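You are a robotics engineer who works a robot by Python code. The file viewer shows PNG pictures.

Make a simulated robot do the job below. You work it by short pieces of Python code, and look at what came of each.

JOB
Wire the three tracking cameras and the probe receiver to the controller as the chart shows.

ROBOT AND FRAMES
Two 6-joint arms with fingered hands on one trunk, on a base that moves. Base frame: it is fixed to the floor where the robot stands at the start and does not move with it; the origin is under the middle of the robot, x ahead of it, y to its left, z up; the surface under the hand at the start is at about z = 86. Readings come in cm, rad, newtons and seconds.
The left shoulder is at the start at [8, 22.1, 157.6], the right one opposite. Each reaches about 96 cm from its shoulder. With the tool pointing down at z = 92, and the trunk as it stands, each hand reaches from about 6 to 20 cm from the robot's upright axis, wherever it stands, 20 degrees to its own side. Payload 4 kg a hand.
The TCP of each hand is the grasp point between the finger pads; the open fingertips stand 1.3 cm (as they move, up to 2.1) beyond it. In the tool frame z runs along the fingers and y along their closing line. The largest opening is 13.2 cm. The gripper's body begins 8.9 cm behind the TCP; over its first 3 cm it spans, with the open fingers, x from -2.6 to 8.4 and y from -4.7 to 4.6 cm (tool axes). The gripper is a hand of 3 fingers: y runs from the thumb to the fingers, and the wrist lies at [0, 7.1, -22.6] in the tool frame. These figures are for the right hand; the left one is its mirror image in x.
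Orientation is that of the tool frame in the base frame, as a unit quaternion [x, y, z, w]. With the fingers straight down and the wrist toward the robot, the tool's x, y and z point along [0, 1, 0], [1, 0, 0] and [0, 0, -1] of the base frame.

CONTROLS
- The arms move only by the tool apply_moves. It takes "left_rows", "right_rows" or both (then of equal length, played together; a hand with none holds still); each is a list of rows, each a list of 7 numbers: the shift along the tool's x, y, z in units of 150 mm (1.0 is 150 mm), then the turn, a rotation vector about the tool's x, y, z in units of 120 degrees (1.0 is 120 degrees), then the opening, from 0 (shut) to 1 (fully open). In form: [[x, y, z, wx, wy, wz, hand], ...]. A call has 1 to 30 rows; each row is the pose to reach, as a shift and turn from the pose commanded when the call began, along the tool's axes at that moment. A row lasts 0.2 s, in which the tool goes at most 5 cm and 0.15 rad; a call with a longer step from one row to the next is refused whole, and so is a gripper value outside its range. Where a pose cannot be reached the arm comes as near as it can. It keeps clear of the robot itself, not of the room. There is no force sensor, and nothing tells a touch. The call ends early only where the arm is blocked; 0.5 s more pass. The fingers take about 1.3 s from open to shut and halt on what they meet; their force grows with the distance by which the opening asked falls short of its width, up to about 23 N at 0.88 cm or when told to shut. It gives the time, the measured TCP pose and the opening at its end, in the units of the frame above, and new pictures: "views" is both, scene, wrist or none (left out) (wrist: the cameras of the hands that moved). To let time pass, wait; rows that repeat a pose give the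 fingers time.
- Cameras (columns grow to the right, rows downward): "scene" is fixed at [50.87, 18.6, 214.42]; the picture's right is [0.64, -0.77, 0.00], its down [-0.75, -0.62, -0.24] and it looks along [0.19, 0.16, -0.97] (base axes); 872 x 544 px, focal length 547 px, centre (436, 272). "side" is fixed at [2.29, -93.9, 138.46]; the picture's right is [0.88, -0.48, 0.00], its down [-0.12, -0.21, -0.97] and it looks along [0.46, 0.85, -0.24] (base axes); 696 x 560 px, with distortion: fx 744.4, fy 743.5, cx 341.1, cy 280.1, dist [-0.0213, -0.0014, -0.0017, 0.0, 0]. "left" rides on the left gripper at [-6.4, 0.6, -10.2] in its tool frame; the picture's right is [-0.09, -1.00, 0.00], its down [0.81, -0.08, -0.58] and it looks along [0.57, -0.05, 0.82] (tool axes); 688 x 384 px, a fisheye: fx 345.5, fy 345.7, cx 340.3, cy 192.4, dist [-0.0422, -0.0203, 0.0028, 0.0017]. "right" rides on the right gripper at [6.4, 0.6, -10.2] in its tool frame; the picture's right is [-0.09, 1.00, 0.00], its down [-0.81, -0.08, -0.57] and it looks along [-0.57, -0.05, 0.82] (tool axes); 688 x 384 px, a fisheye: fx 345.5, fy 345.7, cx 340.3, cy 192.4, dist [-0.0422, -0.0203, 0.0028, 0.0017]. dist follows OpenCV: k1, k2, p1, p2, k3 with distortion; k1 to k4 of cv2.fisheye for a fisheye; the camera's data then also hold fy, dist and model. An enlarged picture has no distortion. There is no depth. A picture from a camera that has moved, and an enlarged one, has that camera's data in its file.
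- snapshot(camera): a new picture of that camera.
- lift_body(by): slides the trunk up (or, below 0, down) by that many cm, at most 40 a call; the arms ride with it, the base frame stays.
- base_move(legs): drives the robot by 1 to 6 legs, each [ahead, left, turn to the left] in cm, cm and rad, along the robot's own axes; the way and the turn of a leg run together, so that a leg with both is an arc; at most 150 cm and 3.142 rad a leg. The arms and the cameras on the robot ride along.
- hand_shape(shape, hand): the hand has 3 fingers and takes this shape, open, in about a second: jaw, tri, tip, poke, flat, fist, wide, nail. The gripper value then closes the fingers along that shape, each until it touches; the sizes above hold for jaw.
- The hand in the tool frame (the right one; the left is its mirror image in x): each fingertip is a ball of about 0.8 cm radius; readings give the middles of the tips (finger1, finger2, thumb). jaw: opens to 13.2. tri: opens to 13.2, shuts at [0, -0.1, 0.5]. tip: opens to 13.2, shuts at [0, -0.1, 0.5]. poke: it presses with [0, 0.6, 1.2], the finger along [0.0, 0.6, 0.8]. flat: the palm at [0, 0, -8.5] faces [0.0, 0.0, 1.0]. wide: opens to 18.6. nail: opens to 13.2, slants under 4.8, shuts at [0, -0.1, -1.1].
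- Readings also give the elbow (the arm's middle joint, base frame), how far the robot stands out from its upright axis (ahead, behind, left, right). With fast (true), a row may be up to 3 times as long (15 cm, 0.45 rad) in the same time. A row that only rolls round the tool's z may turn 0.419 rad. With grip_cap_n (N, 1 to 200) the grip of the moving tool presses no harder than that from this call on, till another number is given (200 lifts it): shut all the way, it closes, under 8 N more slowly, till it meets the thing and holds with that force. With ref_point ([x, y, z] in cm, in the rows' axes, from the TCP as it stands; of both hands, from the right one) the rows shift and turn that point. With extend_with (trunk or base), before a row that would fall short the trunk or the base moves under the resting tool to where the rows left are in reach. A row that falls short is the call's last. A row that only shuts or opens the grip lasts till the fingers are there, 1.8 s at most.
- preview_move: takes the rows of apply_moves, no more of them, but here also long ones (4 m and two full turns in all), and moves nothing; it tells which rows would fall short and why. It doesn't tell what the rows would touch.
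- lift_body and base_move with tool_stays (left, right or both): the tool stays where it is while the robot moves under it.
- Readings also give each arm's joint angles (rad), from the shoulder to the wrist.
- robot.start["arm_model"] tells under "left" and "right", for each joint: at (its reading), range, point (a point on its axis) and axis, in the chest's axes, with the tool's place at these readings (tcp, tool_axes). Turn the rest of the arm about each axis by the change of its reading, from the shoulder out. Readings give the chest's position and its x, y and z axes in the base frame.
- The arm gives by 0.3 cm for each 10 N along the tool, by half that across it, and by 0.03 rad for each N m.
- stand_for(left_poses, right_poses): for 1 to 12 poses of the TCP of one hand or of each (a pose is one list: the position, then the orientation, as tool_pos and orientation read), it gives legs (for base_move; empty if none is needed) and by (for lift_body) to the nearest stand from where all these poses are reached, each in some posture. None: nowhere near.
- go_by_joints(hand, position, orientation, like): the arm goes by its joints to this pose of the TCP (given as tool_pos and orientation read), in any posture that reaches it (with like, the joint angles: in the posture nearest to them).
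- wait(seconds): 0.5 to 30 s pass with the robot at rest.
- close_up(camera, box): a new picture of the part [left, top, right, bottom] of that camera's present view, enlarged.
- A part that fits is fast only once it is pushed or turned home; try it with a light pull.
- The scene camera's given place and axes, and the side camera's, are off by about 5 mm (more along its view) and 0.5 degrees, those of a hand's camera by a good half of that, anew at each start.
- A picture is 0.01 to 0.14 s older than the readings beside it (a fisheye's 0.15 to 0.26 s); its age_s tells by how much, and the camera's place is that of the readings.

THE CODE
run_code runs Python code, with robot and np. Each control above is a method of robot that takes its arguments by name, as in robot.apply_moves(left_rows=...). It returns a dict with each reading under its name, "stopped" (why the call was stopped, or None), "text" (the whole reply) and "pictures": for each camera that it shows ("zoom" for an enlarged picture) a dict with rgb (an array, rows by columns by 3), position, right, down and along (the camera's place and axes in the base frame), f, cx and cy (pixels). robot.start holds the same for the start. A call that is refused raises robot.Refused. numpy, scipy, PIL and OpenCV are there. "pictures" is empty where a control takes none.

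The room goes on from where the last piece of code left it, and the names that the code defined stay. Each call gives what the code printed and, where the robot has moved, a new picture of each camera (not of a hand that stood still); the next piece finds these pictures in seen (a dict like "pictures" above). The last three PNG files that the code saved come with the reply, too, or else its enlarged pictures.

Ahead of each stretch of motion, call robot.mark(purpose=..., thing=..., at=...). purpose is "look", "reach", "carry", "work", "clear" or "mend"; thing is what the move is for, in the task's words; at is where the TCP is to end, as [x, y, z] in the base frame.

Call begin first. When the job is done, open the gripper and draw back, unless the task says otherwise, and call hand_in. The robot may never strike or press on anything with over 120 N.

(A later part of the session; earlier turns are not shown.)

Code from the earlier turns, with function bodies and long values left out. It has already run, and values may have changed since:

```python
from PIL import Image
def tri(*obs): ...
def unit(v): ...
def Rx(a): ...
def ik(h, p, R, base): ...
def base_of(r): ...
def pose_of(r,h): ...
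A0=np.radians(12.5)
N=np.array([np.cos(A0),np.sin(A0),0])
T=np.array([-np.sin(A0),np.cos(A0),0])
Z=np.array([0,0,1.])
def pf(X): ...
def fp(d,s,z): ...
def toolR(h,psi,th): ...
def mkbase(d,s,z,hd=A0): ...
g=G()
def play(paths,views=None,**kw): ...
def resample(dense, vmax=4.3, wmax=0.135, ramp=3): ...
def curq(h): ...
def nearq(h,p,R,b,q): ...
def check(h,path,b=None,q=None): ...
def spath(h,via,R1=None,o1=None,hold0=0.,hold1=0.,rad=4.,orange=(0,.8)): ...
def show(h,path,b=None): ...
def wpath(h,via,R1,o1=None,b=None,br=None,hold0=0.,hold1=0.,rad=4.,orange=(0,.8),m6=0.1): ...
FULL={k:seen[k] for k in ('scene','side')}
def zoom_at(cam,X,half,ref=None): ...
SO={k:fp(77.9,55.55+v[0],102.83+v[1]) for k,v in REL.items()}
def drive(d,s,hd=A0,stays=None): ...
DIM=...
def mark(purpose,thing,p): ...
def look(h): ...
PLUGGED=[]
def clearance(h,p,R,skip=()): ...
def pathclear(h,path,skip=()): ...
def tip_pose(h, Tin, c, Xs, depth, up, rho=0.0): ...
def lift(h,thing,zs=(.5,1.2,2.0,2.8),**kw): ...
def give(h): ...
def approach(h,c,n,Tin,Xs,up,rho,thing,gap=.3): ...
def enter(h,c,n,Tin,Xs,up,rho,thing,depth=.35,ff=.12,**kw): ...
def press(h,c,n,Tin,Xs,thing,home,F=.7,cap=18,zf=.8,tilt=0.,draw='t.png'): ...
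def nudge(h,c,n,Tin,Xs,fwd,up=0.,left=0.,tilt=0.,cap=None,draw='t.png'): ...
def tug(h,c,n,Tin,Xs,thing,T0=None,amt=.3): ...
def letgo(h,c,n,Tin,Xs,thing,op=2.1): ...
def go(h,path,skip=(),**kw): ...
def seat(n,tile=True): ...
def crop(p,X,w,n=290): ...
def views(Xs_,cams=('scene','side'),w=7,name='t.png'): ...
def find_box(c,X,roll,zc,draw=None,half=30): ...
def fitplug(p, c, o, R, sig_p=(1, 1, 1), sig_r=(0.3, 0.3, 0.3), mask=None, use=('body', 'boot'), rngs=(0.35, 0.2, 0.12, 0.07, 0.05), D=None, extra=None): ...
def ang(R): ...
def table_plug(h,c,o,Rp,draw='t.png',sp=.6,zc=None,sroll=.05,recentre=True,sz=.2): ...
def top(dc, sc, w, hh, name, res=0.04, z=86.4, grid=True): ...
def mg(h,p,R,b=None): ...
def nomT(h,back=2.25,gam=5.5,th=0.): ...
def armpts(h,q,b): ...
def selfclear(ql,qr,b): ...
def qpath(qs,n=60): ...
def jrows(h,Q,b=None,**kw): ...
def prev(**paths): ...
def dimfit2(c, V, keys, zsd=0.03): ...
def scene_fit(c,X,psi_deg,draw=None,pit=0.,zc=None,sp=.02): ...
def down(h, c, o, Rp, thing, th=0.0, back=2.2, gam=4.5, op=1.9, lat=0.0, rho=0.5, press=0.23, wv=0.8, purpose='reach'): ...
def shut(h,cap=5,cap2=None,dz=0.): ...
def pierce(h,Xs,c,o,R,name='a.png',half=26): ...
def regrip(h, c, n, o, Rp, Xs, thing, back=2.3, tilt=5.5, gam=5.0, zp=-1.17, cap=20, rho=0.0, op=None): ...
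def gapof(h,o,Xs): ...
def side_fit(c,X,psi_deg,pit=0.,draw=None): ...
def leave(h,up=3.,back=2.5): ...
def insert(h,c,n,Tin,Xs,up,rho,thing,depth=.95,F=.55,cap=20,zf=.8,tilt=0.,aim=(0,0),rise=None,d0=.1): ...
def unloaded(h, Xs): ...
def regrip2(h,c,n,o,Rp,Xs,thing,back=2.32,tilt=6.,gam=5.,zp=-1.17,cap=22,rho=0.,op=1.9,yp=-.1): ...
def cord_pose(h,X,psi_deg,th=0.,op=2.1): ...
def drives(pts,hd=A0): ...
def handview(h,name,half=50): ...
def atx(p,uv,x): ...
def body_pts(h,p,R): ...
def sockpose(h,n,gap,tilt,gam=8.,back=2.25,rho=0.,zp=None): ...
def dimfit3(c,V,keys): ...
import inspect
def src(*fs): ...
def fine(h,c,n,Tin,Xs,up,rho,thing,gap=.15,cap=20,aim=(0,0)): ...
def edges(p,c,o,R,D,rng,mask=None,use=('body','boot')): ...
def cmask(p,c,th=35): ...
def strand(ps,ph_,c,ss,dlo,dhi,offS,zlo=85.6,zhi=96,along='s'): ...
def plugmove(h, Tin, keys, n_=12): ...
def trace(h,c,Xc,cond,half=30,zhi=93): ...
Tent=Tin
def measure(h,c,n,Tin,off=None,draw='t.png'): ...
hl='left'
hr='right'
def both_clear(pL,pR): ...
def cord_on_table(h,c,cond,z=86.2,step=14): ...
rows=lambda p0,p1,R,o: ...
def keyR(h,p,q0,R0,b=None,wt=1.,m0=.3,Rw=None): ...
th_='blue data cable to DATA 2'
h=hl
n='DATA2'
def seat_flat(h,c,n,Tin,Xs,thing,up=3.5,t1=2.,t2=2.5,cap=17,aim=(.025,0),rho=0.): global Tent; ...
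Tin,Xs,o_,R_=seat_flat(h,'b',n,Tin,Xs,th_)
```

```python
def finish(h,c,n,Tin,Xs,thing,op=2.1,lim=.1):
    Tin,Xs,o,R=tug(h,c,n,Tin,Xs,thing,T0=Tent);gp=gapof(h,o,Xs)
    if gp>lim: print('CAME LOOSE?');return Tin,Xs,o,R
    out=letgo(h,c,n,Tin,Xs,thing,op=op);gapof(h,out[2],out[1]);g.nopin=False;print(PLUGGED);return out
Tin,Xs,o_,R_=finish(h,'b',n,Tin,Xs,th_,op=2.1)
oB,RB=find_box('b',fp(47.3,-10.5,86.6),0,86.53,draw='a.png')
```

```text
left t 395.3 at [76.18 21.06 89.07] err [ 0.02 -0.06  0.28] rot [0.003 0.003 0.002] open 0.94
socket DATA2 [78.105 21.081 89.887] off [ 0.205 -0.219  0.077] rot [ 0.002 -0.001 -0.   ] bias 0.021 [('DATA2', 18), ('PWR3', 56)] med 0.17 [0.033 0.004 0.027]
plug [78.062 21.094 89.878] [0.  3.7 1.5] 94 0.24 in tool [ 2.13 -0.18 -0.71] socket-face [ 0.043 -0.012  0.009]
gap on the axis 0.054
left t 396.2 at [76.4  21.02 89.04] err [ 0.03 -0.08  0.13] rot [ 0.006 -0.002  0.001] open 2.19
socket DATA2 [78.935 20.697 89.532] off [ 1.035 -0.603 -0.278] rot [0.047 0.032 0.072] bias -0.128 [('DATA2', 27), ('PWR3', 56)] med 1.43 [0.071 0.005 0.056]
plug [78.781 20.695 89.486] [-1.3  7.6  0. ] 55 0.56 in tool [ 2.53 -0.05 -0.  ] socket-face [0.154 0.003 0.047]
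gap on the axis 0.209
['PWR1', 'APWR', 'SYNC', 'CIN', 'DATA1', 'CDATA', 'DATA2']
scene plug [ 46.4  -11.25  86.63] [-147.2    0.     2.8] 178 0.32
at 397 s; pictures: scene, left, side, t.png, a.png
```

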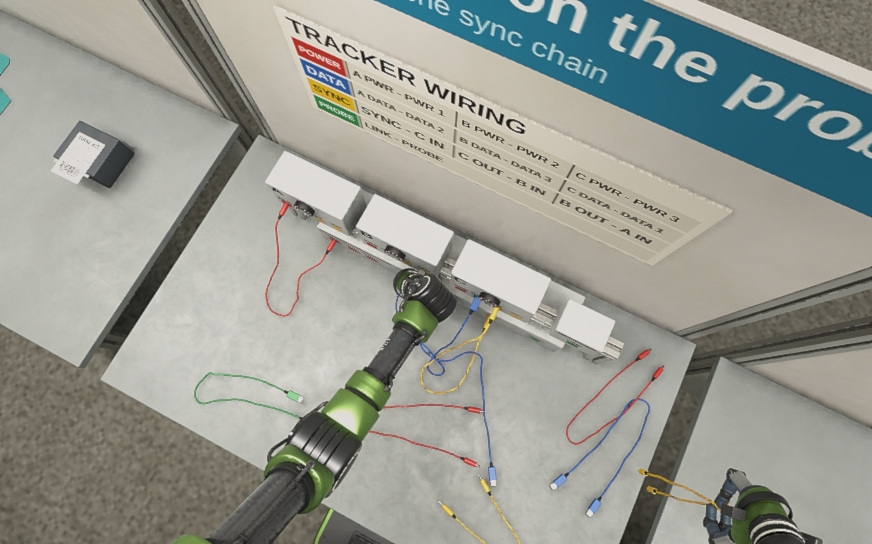

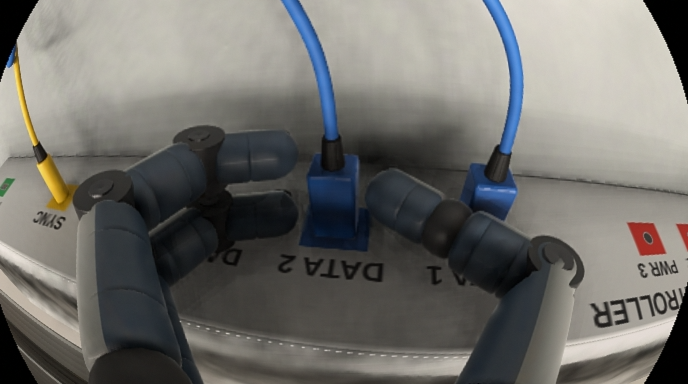

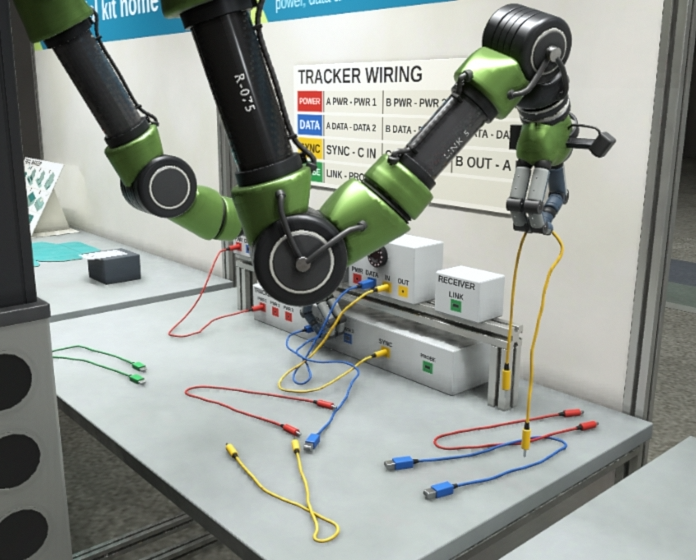

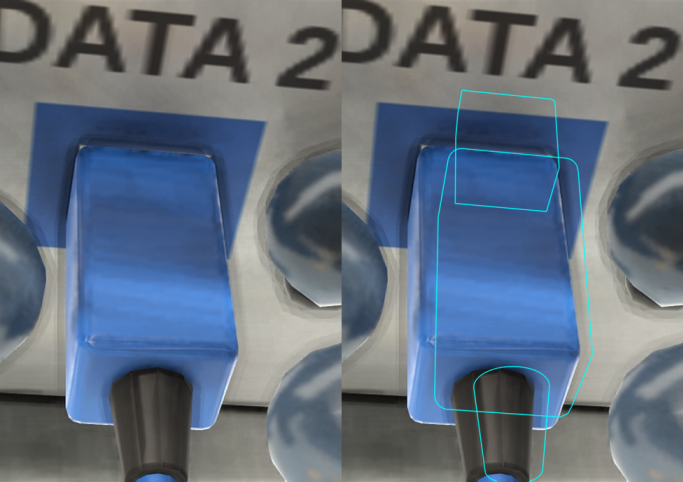

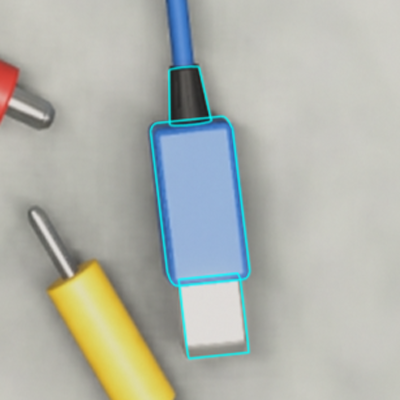

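```python
b2=mkbase(0,-.65,157.6);pr0,Rr0=g.cmd[hr]
q=curq(hr);R=Rr0;keys=[]
for X_,wt in[((46,-35.5,120),3),((43.5,-31.5,113),3),((37.5,-22,100),3),((30.5,-12.5,87.3),20)]:
    R,q,m=keyR(hr,fp(*X_),q,R,b=b2,wt=wt);keys.append((fp(*X_),R));print(X_,q.round(2),round(m,2),'tilt',np.degrees(np.arccos(-R[2,2])).round(0),'heading',np.degrees(np.arctan2(-R[1,0],-R[0,0])-A0).round(0),armpts(hr,q,b2)[2].round(0))
for hd in(195,205,213,225):
    pc,Rc=cord_pose(hl,fp(50,-9,86.3),hd,0,2.1);print(hd,[(np.round(x[0],2),round(float(x[1]),2)) for x in ik(hl,pc,Rc,b2)])
# where the hanging plugs are
ps=zoom_at('scene',fp(62,-37,92),50);pd=zoom_at('side',fp(62,-37,95),70)
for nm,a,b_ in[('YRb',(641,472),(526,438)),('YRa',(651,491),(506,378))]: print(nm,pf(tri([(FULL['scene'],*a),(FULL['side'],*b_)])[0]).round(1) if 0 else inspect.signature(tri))
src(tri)
```

```text
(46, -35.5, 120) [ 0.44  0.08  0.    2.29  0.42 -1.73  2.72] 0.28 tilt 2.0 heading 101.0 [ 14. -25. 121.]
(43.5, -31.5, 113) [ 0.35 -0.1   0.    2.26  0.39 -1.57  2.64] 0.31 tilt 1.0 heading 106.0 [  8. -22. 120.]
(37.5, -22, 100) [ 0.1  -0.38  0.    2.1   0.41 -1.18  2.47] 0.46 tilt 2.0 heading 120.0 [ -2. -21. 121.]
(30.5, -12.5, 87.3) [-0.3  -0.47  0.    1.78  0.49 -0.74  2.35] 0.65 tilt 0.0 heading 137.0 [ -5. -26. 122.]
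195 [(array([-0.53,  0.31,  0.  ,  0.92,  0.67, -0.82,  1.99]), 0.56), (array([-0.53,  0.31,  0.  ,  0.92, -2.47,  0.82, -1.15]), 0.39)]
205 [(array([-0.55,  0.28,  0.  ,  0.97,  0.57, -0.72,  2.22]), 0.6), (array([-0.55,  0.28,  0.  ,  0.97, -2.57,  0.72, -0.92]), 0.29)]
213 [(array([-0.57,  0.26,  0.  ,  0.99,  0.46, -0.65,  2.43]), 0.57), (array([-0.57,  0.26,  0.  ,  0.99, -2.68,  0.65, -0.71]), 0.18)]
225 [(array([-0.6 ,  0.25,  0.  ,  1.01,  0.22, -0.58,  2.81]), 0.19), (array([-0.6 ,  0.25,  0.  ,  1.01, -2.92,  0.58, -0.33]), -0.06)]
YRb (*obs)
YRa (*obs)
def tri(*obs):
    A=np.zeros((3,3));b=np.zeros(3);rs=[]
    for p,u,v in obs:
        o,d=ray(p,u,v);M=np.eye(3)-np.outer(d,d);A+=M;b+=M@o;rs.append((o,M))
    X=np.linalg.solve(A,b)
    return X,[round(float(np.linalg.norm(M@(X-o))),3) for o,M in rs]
at 397 s; pictures: 1474_zoom.png, 1475_zoom.png
```

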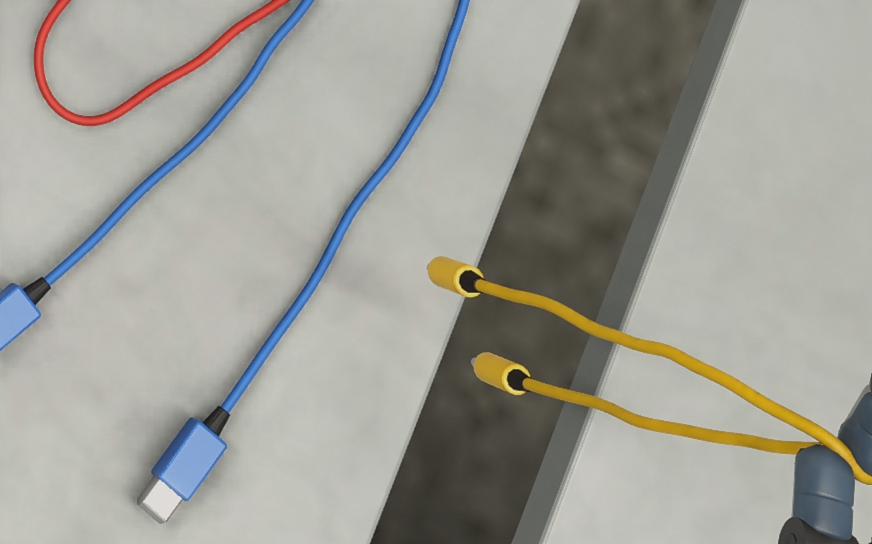

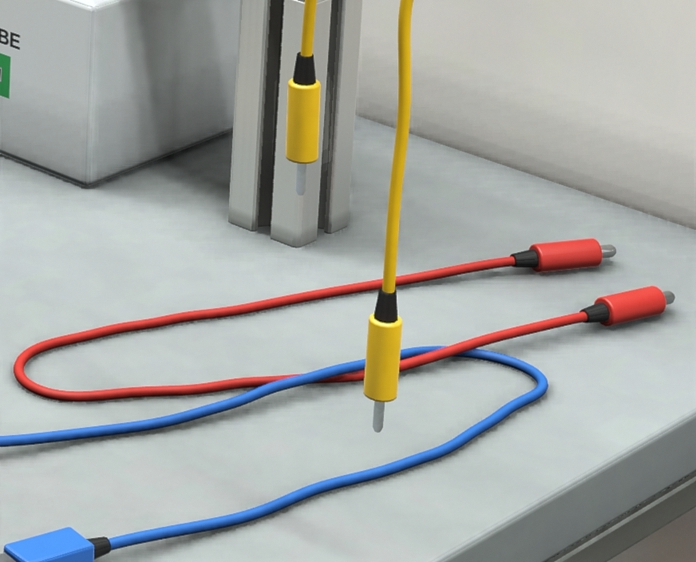

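```python
Xb=tri((ps,452,275),(pd,382,360))[0];Xa=tri((ps,497,371),(pd,303,122))[0];print(pf(Xb).round(1),pf(Xa).round(1),pf(Xb-pr0).round(1))
p0,R0=g.cmd[hl]
path=resample(spath(hl,[p0+Z*1.9-N*.4,p0+Z*4.5-N*3.5,p0+Z*9-N*5-T*1.5],rad=2),vmax=3)
mark('clear',th_,path[-1][0]);go(hl,path,skip=('DATA2',))
mark('carry','yellow sync cable, to the free corner',pr0-N*15)
drive(0,-.65)
```

```text
[ 62.4 -37.9  92.1] [ 59.2 -36.8 101.5] [  1.4   1.1 -29.4]
left 6 rows; min margin 0.49 jump 0.16 q end [-0.13  0.16  0.    1.5  -0.58 -1.52 -1.53] tilt max 12 zmin 89.8
{'dev': 0.09, 'lens': 2.72, 'plugs': 1.12, 'table': 3.94}
left t 398.3 at [71.23 19.65 97.86] err [-0.14  0.05 -0.05] rot [ 0.004 -0.002  0.001] open 2.13
base [  0.08  -0.1  157.61] 12.2 None t 400.7 L [56.69 18.86 97.84] R [ 45.57 -39.66 121.33]
at 401 s; pictures: scene, right, left, side
```

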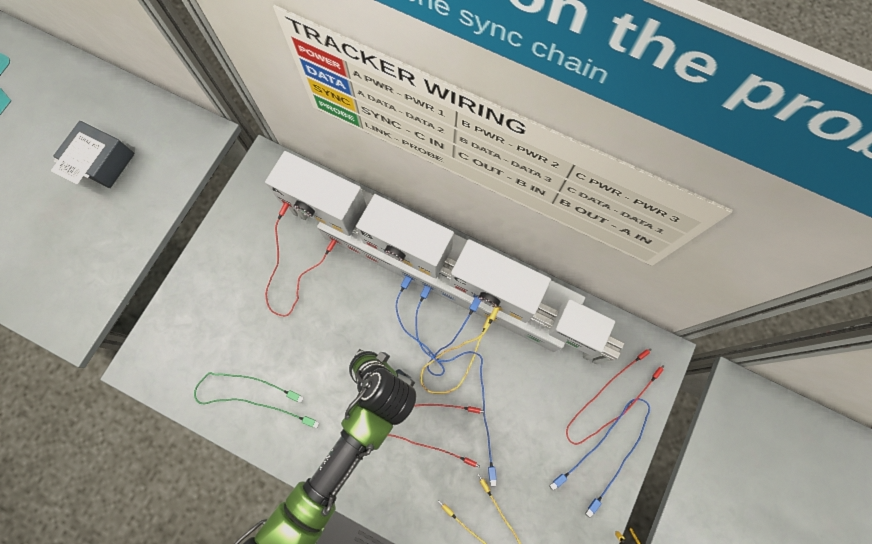

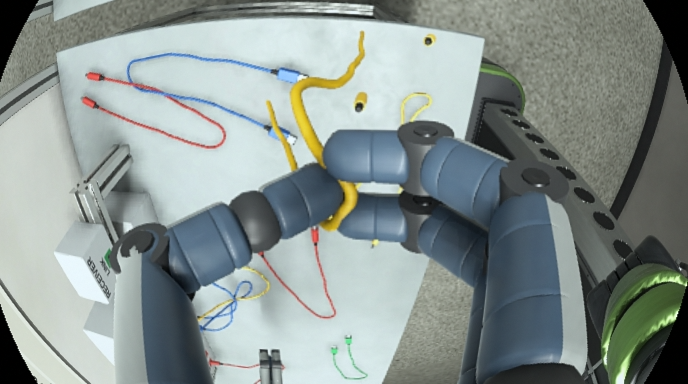

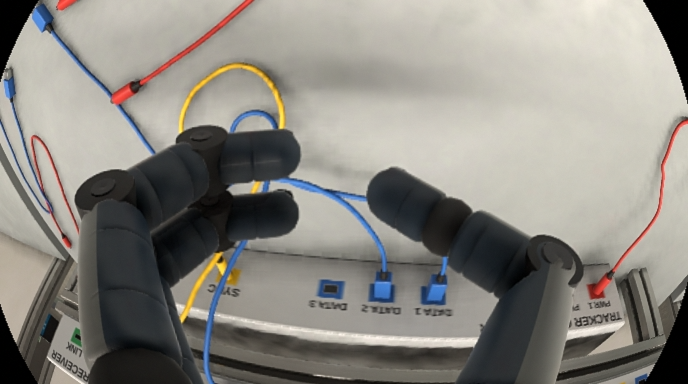

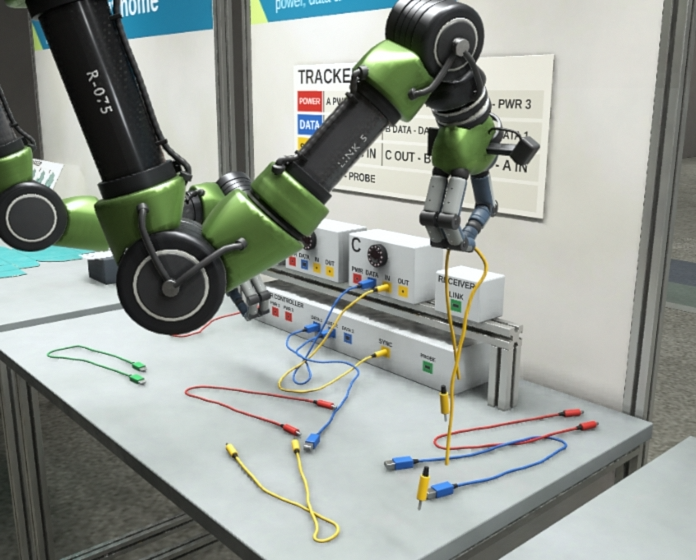

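```python
Re=toolR(hr,A0+np.radians(135),0)
path=resample(spath(hr,[fp(44.5,-36.3,117.5),fp(42,-31,110.5),fp(37.3,-22.3,99),fp(31.5,-13.5,89),fp(30.8,-12.5,86.6)],Re,hold0=6,hold1=2,rad=4),vmax=2.6)
prev(right=path);mark('carry','yellow sync cable, to the free corner',path[-1][0]);go(hr,path)
Image.fromarray(zoom_at('side',fp(38,-22,87),150)['rgb']).save('a.png')
```

```text
every row is in reach
right fingertips at the last pose, as now bent (base frame): [[33.5, -6.7, 87.7], [31.4, -5.5, 87.6], [33.1, -5.1, 87.8]]
right 20 rows; min margin 0.22 jump 0.07 q end [-0.29 -0.47  0.    1.75  0.5  -0.71  2.35] tilt max 0 zmin 86.6
{'dev': 32.66, 'lens': 41.63, 'plugs': 39.78, 'table': 0.88}
right t 410.0 at [ 30.74 -12.67  86.37] err [-0.06 -0.17 -0.23] rot [-0.001 -0.006  0.006] open 0.01
at 410 s; pictures: scene, right, side, a.png
```

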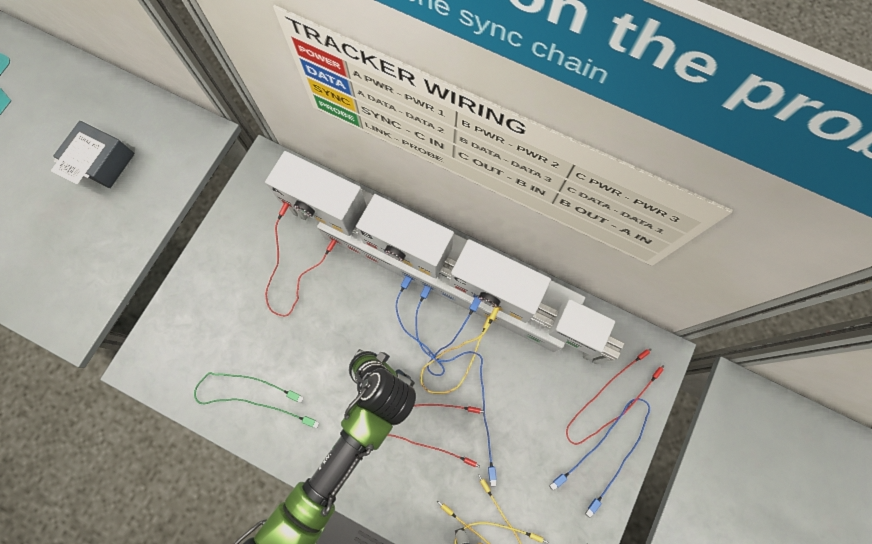

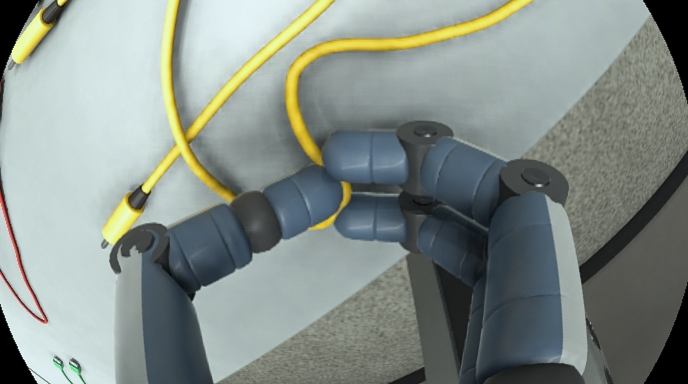

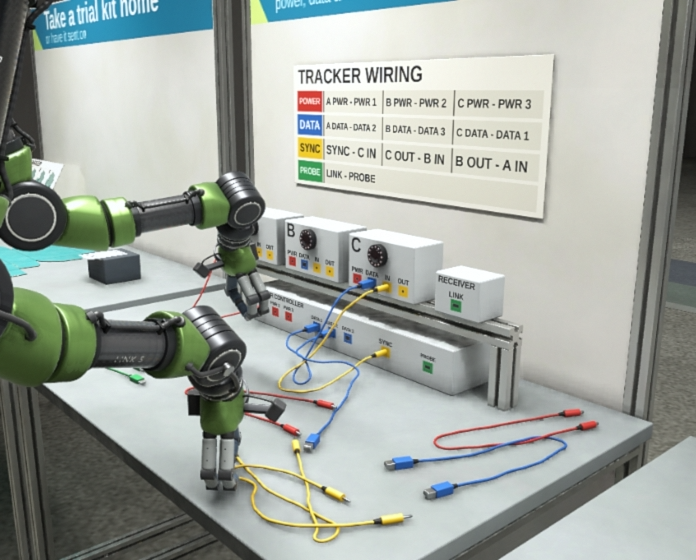

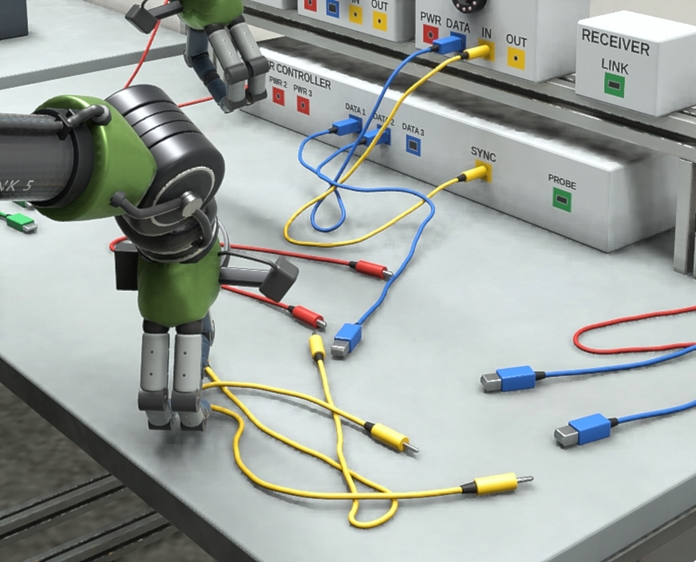

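```python
pe,Re=g.cmd[hr];v=Re@np.array([0,-1,0.])
mark('clear','yellow sync cable',pe+Z*6)
play({hr:[(pe,Re,1.6/13.2),(pe+v*.3+Z*.5,Re,1.9/13.2),(pe+v*.4+Z*1.8,Re,2./13.2),(pe+v*.3+Z*4,Re,2./13.2),(pe+Z*6.5,Re,2./13.2)]})
rest=['ADATA','AIN','BPWR','BDATA','BIN','BOUT','CPWR','COUT','LINK','PWR2','PWR3','DATA3','PROBE']
for zc in(157.6,153.5):
  print('chest',zc);print('      '+' '.join('%6s'%n_ for n_ in rest))
  for s_ in(-8,0,8,16,24,32):
    b3=mkbase(15,s_,zc);row=[]
    for n_ in rest:
        ms=[]
        for gap,tl in((3.9,4),(-.8,8)):
            p,R=sockpose(hl,n_,gap,tl,7,2.2,rho=7);o=ik(hl,p,R,b3);ms.append(o[0][1] if o else -1)
        row.append(min(ms))
    print('%5d '%s_+' '.join('%6.2f'%m for m in row))
```

```text
right t 412.3 at [ 30.79 -12.59  92.98] err [-0.01 -0.09 -0.12] rot [-0.001 -0.006  0.006] open 1.91
chest 157.6
       ADATA    AIN   BPWR  BDATA    BIN   BOUT   CPWR   COUT   LINK   PWR2   PWR3  DATA3  PROBE
   -8   0.52   0.67   0.60   0.54   0.49   0.44   0.35   0.23   0.19   0.14   0.35   0.58   0.15
    0   0.71   0.65   0.50   0.45   0.40   0.35   0.27   0.19   0.23   0.43   0.52   0.53  -1.00
    8   0.61   0.55   0.41   0.36   0.31   0.27   0.21   0.19  -1.00   0.55   0.58   0.38  -1.00
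   16   0.51   0.46   0.32   0.28   0.24   0.22   0.19  -0.02  -1.00   0.58   0.57  -0.03  -1.00
   24   0.41   0.37   0.25   0.22   0.20   0.19   0.21  -1.00  -1.00   0.54   0.47  -1.00  -1.00
   32   0.33   0.29   0.20   0.19   0.19   0.21  -1.00  -1.00  -1.00   0.41   0.25  -1.00  -1.00
chest 153.5
       ADATA    AIN   BPWR  BDATA    BIN   BOUT   CPWR   COUT   LINK   PWR2   PWR3  DATA3  PROBE
   -8   0.66   0.66   0.49   0.44   0.40   0.35   0.25   0.14   0.09   0.46   0.59   0.60   0.43
    0   0.61   0.55   0.40   0.35   0.30   0.26   0.18   0.10   0.12   0.65   0.72   0.52   0.01
    8   0.50   0.45   0.31   0.26   0.22   0.18   0.12   0.09  -1.00   0.71   0.65   0.46  -1.00
   16   0.41   0.36   0.22   0.18   0.15   0.12   0.09   0.15  -1.00   0.61   0.56   0.40  -1.00
   24   0.32   0.27   0.15   0.12   0.10   0.09   0.11  -1.00  -1.00   0.53   0.48  -1.00  -1.00
   32   0.23   0.19   0.10   0.09   0.09   0.11  -1.00  -1.00  -1.00   0.46   0.44  -1.00  -1.00
at 412 s; pictures: scene, right, side
```

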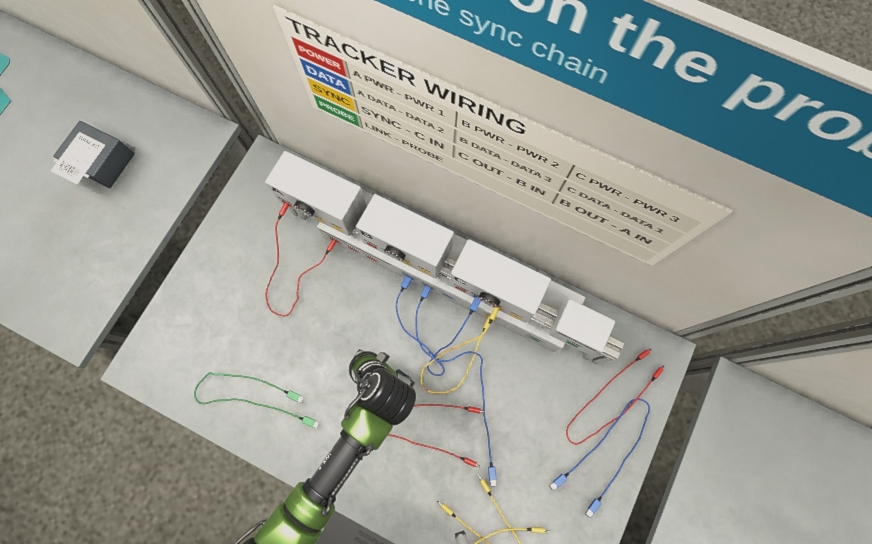

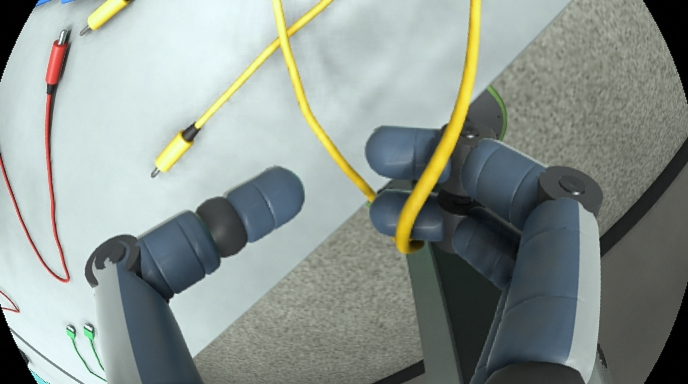

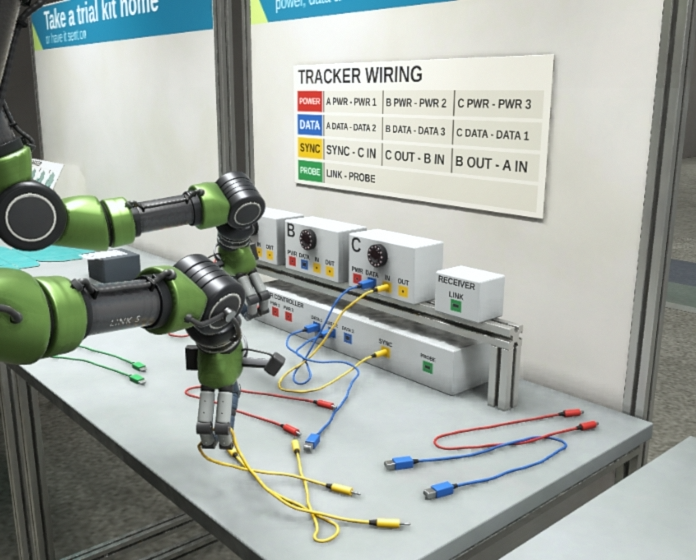

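```python
p0,R0=g.cmd[hr];v=R0@np.array([0,-1,0.])
mark('mend','yellow sync cable',p0+v*4.5)
play({hr:[(p0+v*.8,R0,3.3/13.2),(p0+v*2,R0,5/13.2),(p0+v*3.3,R0,6.8/13.2),(p0+v*4.3+Z*.3,R0,8.6/13.2),(p0+v*4.8+Z*1.5,R0,9.5/13.2),(p0+v*4.8+Z*3,R0,9.5/13.2)]})
```

```text
right t 414.0 at [34.3  -9.21 95.94] err [ 0.11 -0.11 -0.16] rot [-0.001 -0.006  0.006] open 9.54
at 414 s; pictures: scene, right, side
```

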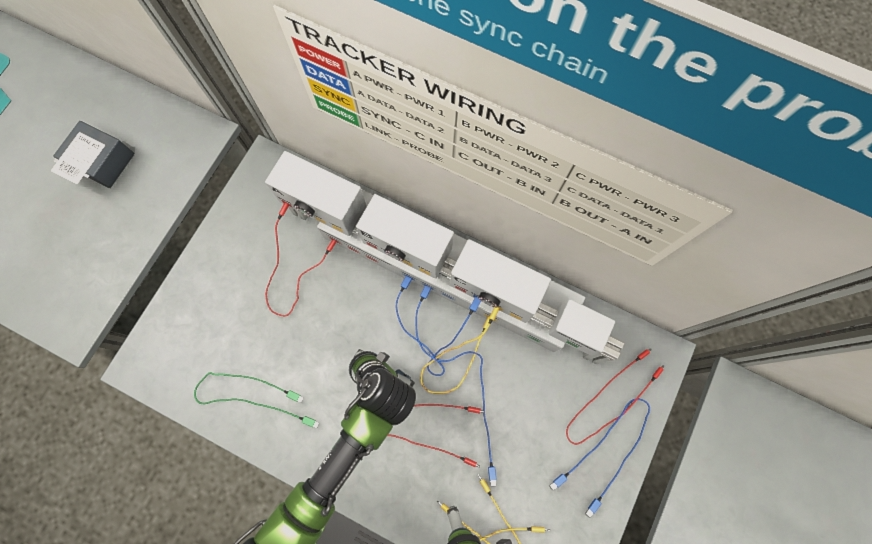

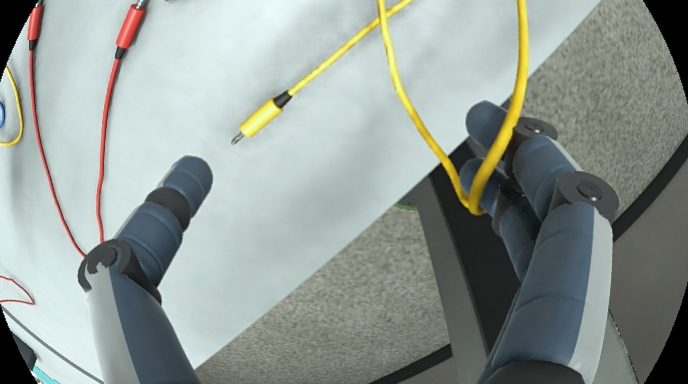

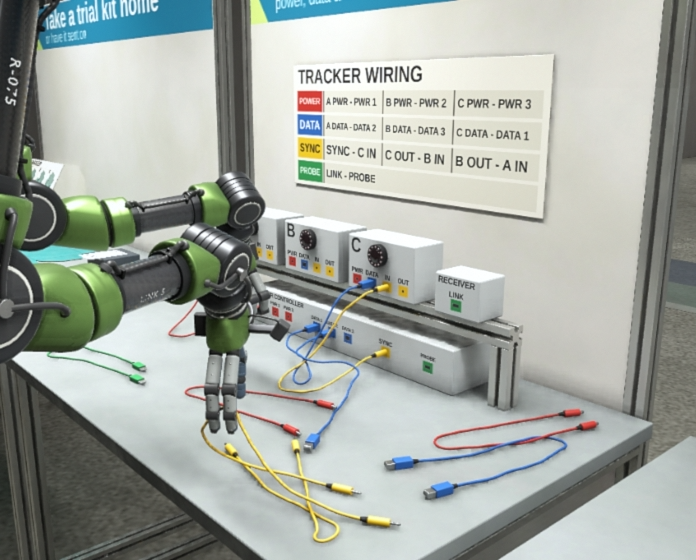

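```python
p0,R0=g.cmd[hr];Xf=p0+R0@np.array([0,5.6,.3]);rows=[]
for t,o in((.25,10.5),(.5,11.6),(.75,12.5),(1,13.2)):
    R=R0@Rx(-np.radians(20)*t);rows.append((Xf+v*1.5*t-Z*2.5*t-R@np.array([0,.8+o/2,.3]),R,o/13.2))
print(pf(rows[-1][1][:,2]).round(2),pf(rows[-1][0]),check(hr,rows));prev(right=rows)
```

```text
[-0.24 -0.24 -0.94] [36.285 -7.015 91.051] (array([0.28, 0.23, 0.18, 0.15]), np.float64(0.11), array([-0.52 , -0.126,  0.   ,  1.649,  0.099, -1.186,  2.849]))
every row is in reach
right fingertips at the last pose, as now bent (base frame): [[35.1, -4.3, 92.3], [33.0, -3.0, 92.4], [39.7, 5.2, 88.7]]
at 414 s; pictures: scene, side
```

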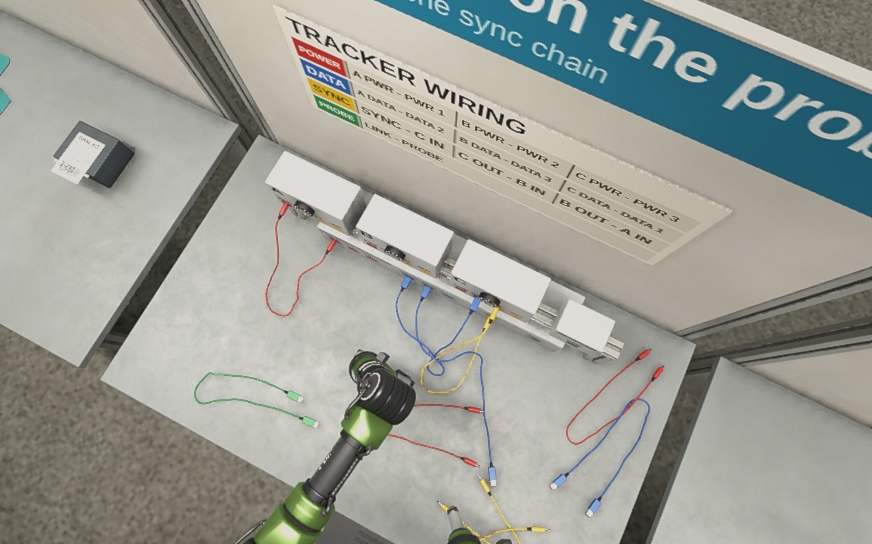

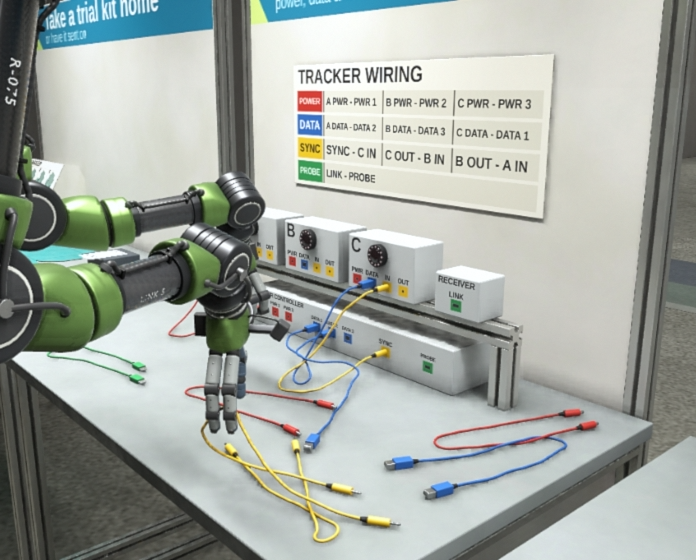

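```python
rows=[]
for t,o in((.25,10.5),(.5,11.6),(.75,12.5),(1,13.2)):
    R=R0@Rx(-np.radians(18)*t);rows.append((Xf+v*1.2*t-Z*.3*t-R@np.array([0,.8+o/2,.3]),R,o/13.2))
play({hr:rows})
```

```text
right t 415.4 at [36.11 -7.23 93.57] err [-0.01 -0.05  0.07] rot [ 0.001 -0.004  0.003] open 13.2
at 415 s; pictures: scene, right, side
```

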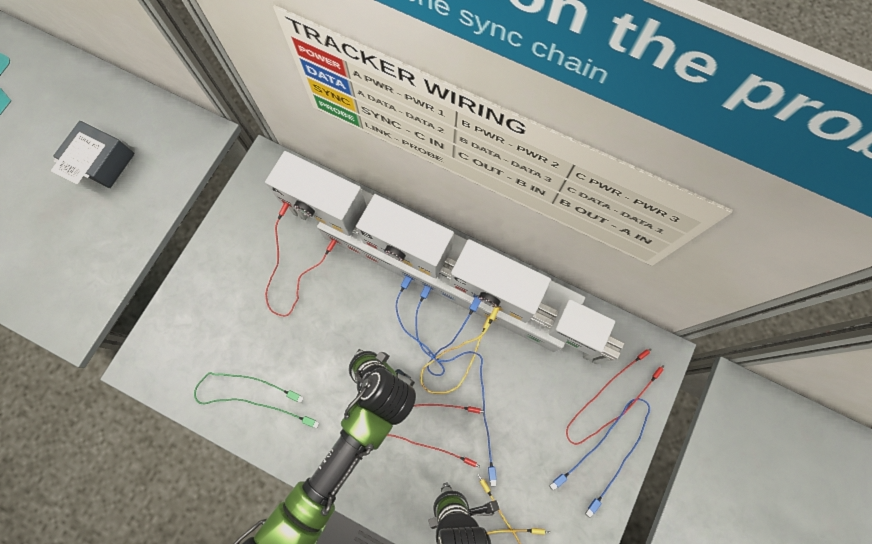

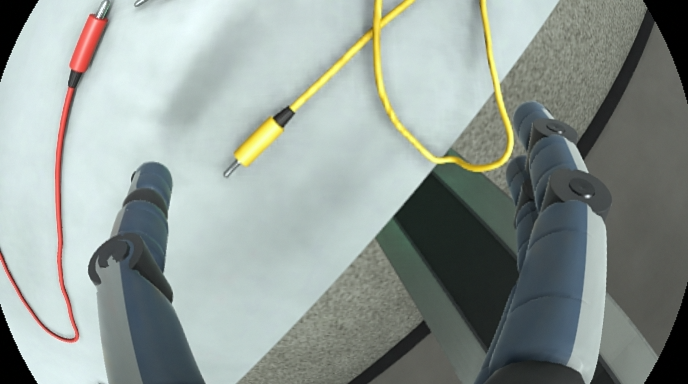

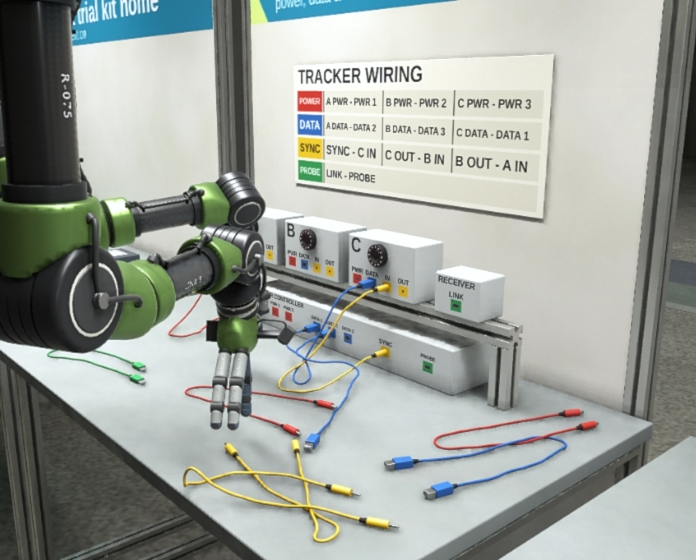

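```python
top(51,-7,16,16,'top.png',.02)
oB,RB=scene_fit('b',fp(47.6,-10.5,86.6),-147)
```

```text
scene plug [ 46.5  -11.19  86.63] [-147.1    0.     2.8] 178 0.32
at 415 s; pictures: top.png
```

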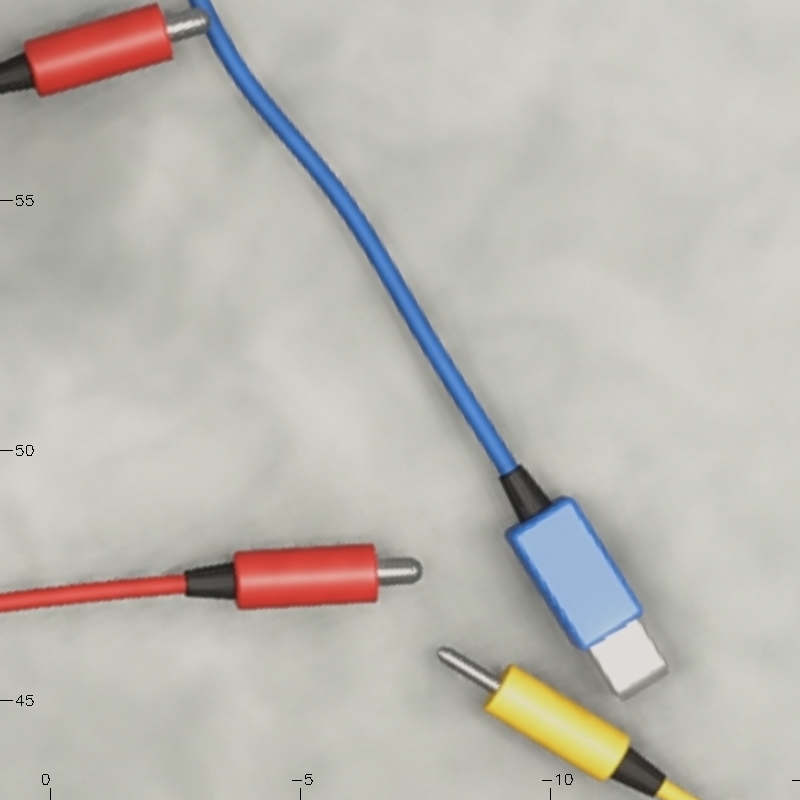

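```python
th_='blue data cable to A DATA'
uB=unit(RB[:,0]*[1,1,0]);Xc_=fp(51.75,-7.85,86.3)
pS,RS=cord_pose(hl,Xc_,209,0,2.4);pS=pS+RS[:,1]*(-.55)+Z*.12
pathL=resample(wpath(hl,[fp(54,8,100),pS+Z*7,pS+Z*2.2],RS,2.4/13.2,br=0,hold0=0,hold1=1.5,rad=5));show(hl,pathL);print(pathclear(hl,pathL))
pr0,Rr0=g.cmd[hr];Rp_=toolR(hr,A0+np.radians(110),0)
pathR=resample(wpath(hr,[pr0+fp(0,-3,7),fp(38,-30,106),fp(39,-47,106)],Rp_,1.0/13.2,hold0=2,rad=6));show(hr,pathR)
nn=max(len(pathL),len(pathR));pL=pathL+[pathL[-1]]*(nn-len(pathL));pR=pathR+[pathR[-1]]*(nn-len(pathR));print(nn,both_clear(pL,pR))
print([armpts(hr,nearq(hr,p,R,base_of(g.r),curq(hr))[0],base_of(g.r))[2].round(0)[:2].tolist() for p,R,o in pathR[::3]])
if nn<=30: prev(left=pL,right=pR)
```

```text
left 33 rows; min margin 0.49 jump 0.16 q end [-0.53  0.29  0.    1.03  0.5  -0.75  2.34] tilt max 60 zmin 88.1
{'dev': 18.45, 'lens': 19.44, 'plugs': 17.81, 'table': 2.4}
right 13 rows; min margin 0.17 jump 0.15 q end [ 0.83 -0.03  0.    1.96  0.64 -1.61  2.09] tilt max 18 zmin 94.7
33 15.3
[[6.0, -24.0], [4.0, -23.0], [4.0, -21.0], [8.0, -22.0], [10.0, -25.0]]
at 415 s; pictures: none, as the robot has not moved
```

```python
mark('reach',th_,pS);play({hl:pL,hr:pR})
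look(hl);cord_on_table(hl,'b',lambda x,y:270<x<420 and 60<y<260,z=86.3)
o_,R_=table_plug(hl,'b',oB,RB)
```

```text
left t 419.7 at [53.26  3.36 97.97] err [-0.15  0.11  0.03] rot [ 0.003 -0.006 -0.   ] open 2.33
right t 419.7 at [ 38.96 -47.12 105.96] err [-0.04 -0.12 -0.04] rot [ 0.    -0.003  0.   ] open 1.11
left t 423.8 at [51.99 -8.29 88.07] err [-0.   -0.   -0.05] rot [-0.002 -0.    -0.   ] open 2.37
right t 423.8 at [ 38.98 -47.11 105.98] err [-0.02 -0.11 -0.02] rot [ 0.003 -0.003  0.   ] open 1.11
(327, 61) [54.62 -6.09 86.3 ] [-3.43  0.53  1.8 ]
(327, 76) [54.15 -6.4  86.3 ] [-2.87  0.48  1.8 ]
(326, 90) [53.69 -6.67 86.3 ] [-2.33  0.48  1.8 ]
(325, 104) [53.21 -6.94 86.3 ] [-1.78  0.47  1.8 ]
(324, 118) [52.71 -7.22 86.3 ] [-1.21  0.47  1.8 ]
(323, 133) [52.16 -7.53 86.3 ] [-0.58  0.46  1.8 ]
(323, 148) [51.62 -7.88 86.3 ] [0.07 0.41 1.8 ]
(322, 162) [51.06 -8.19 86.3 ] [0.7  0.41 1.8 ]
(280, 169) [49.82 -6.93 86.3 ] [1.18 2.11 1.8 ]
(322, 177) [50.46 -8.58 86.3 ] [1.42 0.36 1.8 ]
(322, 192) [49.83 -8.98 86.3 ] [2.17 0.32 1.8 ]
(309, 215) [48.44 -9.17 86.3 ] [3.47 0.82 1.8 ]
(334, 215) [ 49.07 -10.09  86.3 ] [ 3.37 -0.29  1.8 ]
(288, 219) [47.7 -8.5 86.3] [3.8  1.77 1.8 ]
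(321, 240) [ 47.45 -10.43  86.3 ] [4.95 0.2  1.8 ]
(320, 254) [ 46.62 -10.89  86.3 ] [5.9  0.19 1.8 ]
table plug [ 46.53 -11.07  86.69] [-148.1    0.9    0.2] 174 0.2 in tool [6.07 0.08 1.42] tool-cmd [-0.12  0.08 -0.02]
at 424 s; pictures: scene, right, left, side, t.png
```

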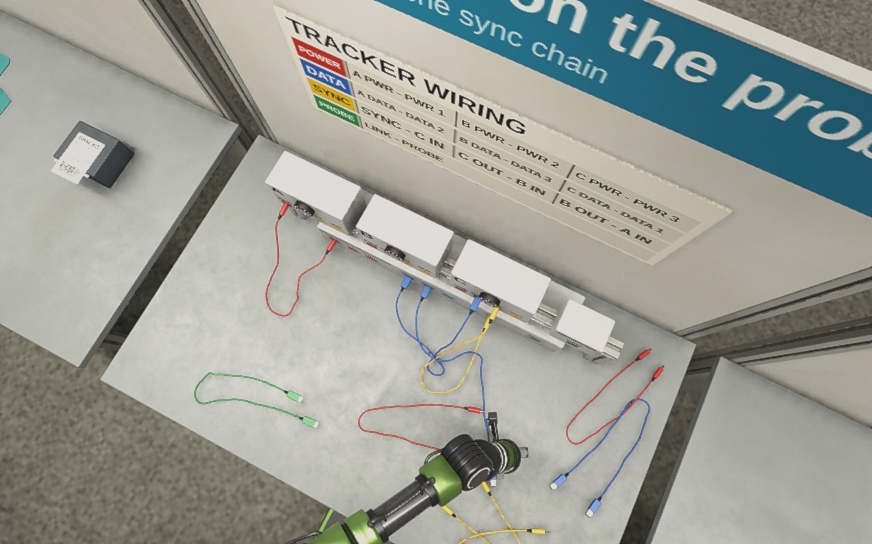

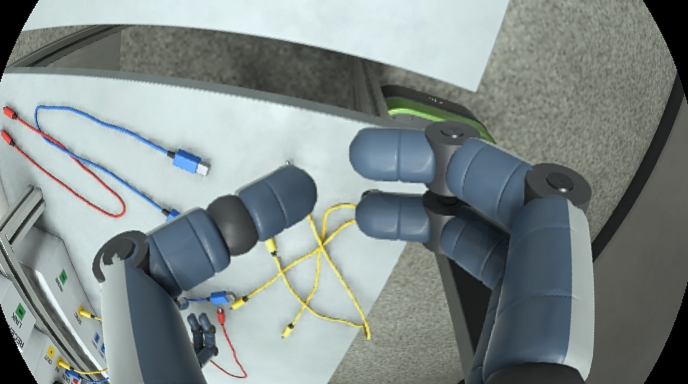

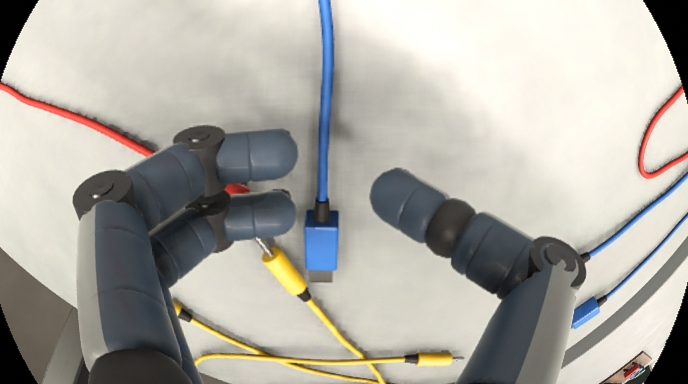

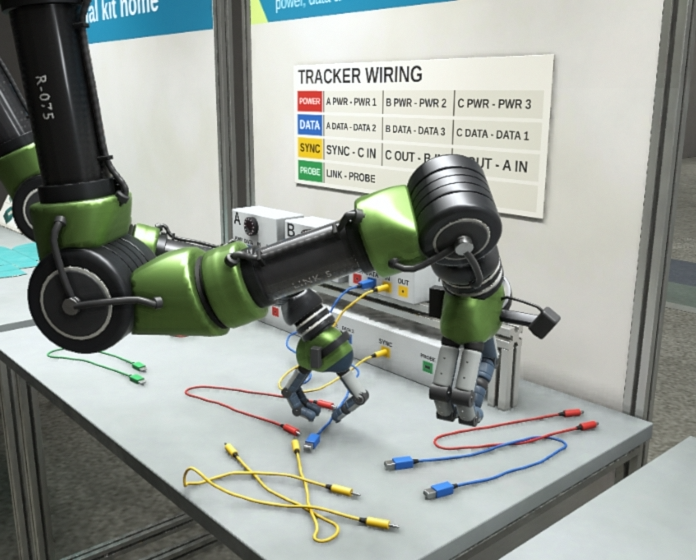

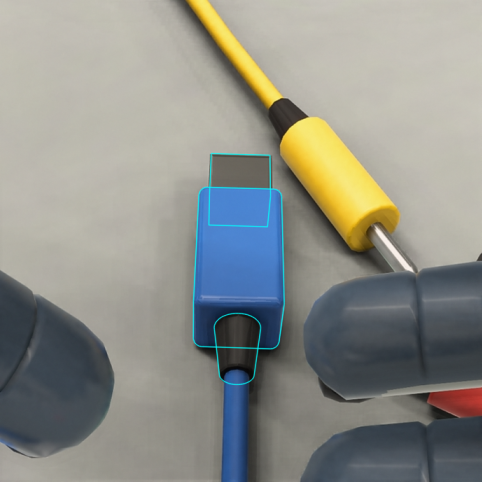

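```python
p0,R0=g.cmd[hl];ex_=-R0[:,0];ey=R0[:,1];pb=p0-Z*2.28
path=resample(spath(hl,[pb-ey*.3,pb-ey*1.8+ex_*.3,pb-ey*4.9+ex_*1.3],rad=.5),vmax=1.1,ramp=2)
mark('reach',th_,path[-1][0]);go(hl,path)
o_,R_=table_plug(hl,'b',o_-ey*3,R_)
```

```text
left 8 rows; min margin 0.16 jump 0.09 q end [-0.55  0.56  0.    0.52  0.66 -0.54  2.16] tilt max 0 zmin 85.8
{'dev': 14.85, 'lens': 21.34, 'plugs': 17.77, 'table': 0.12}
left t 425.9 at [ 55.6  -11.88  85.84] err [0.09 0.07 0.  ] rot [-0.002 -0.    -0.   ] open 2.39
table plug [ 49.5  -13.98  86.68] [-150.5    2.5    0.1] 179 0.19 in tool [ 6.27  0.94 -0.93] tool-cmd [-0.07  0.18 -0.08]
at 426 s; pictures: scene, left, side, t.png
```

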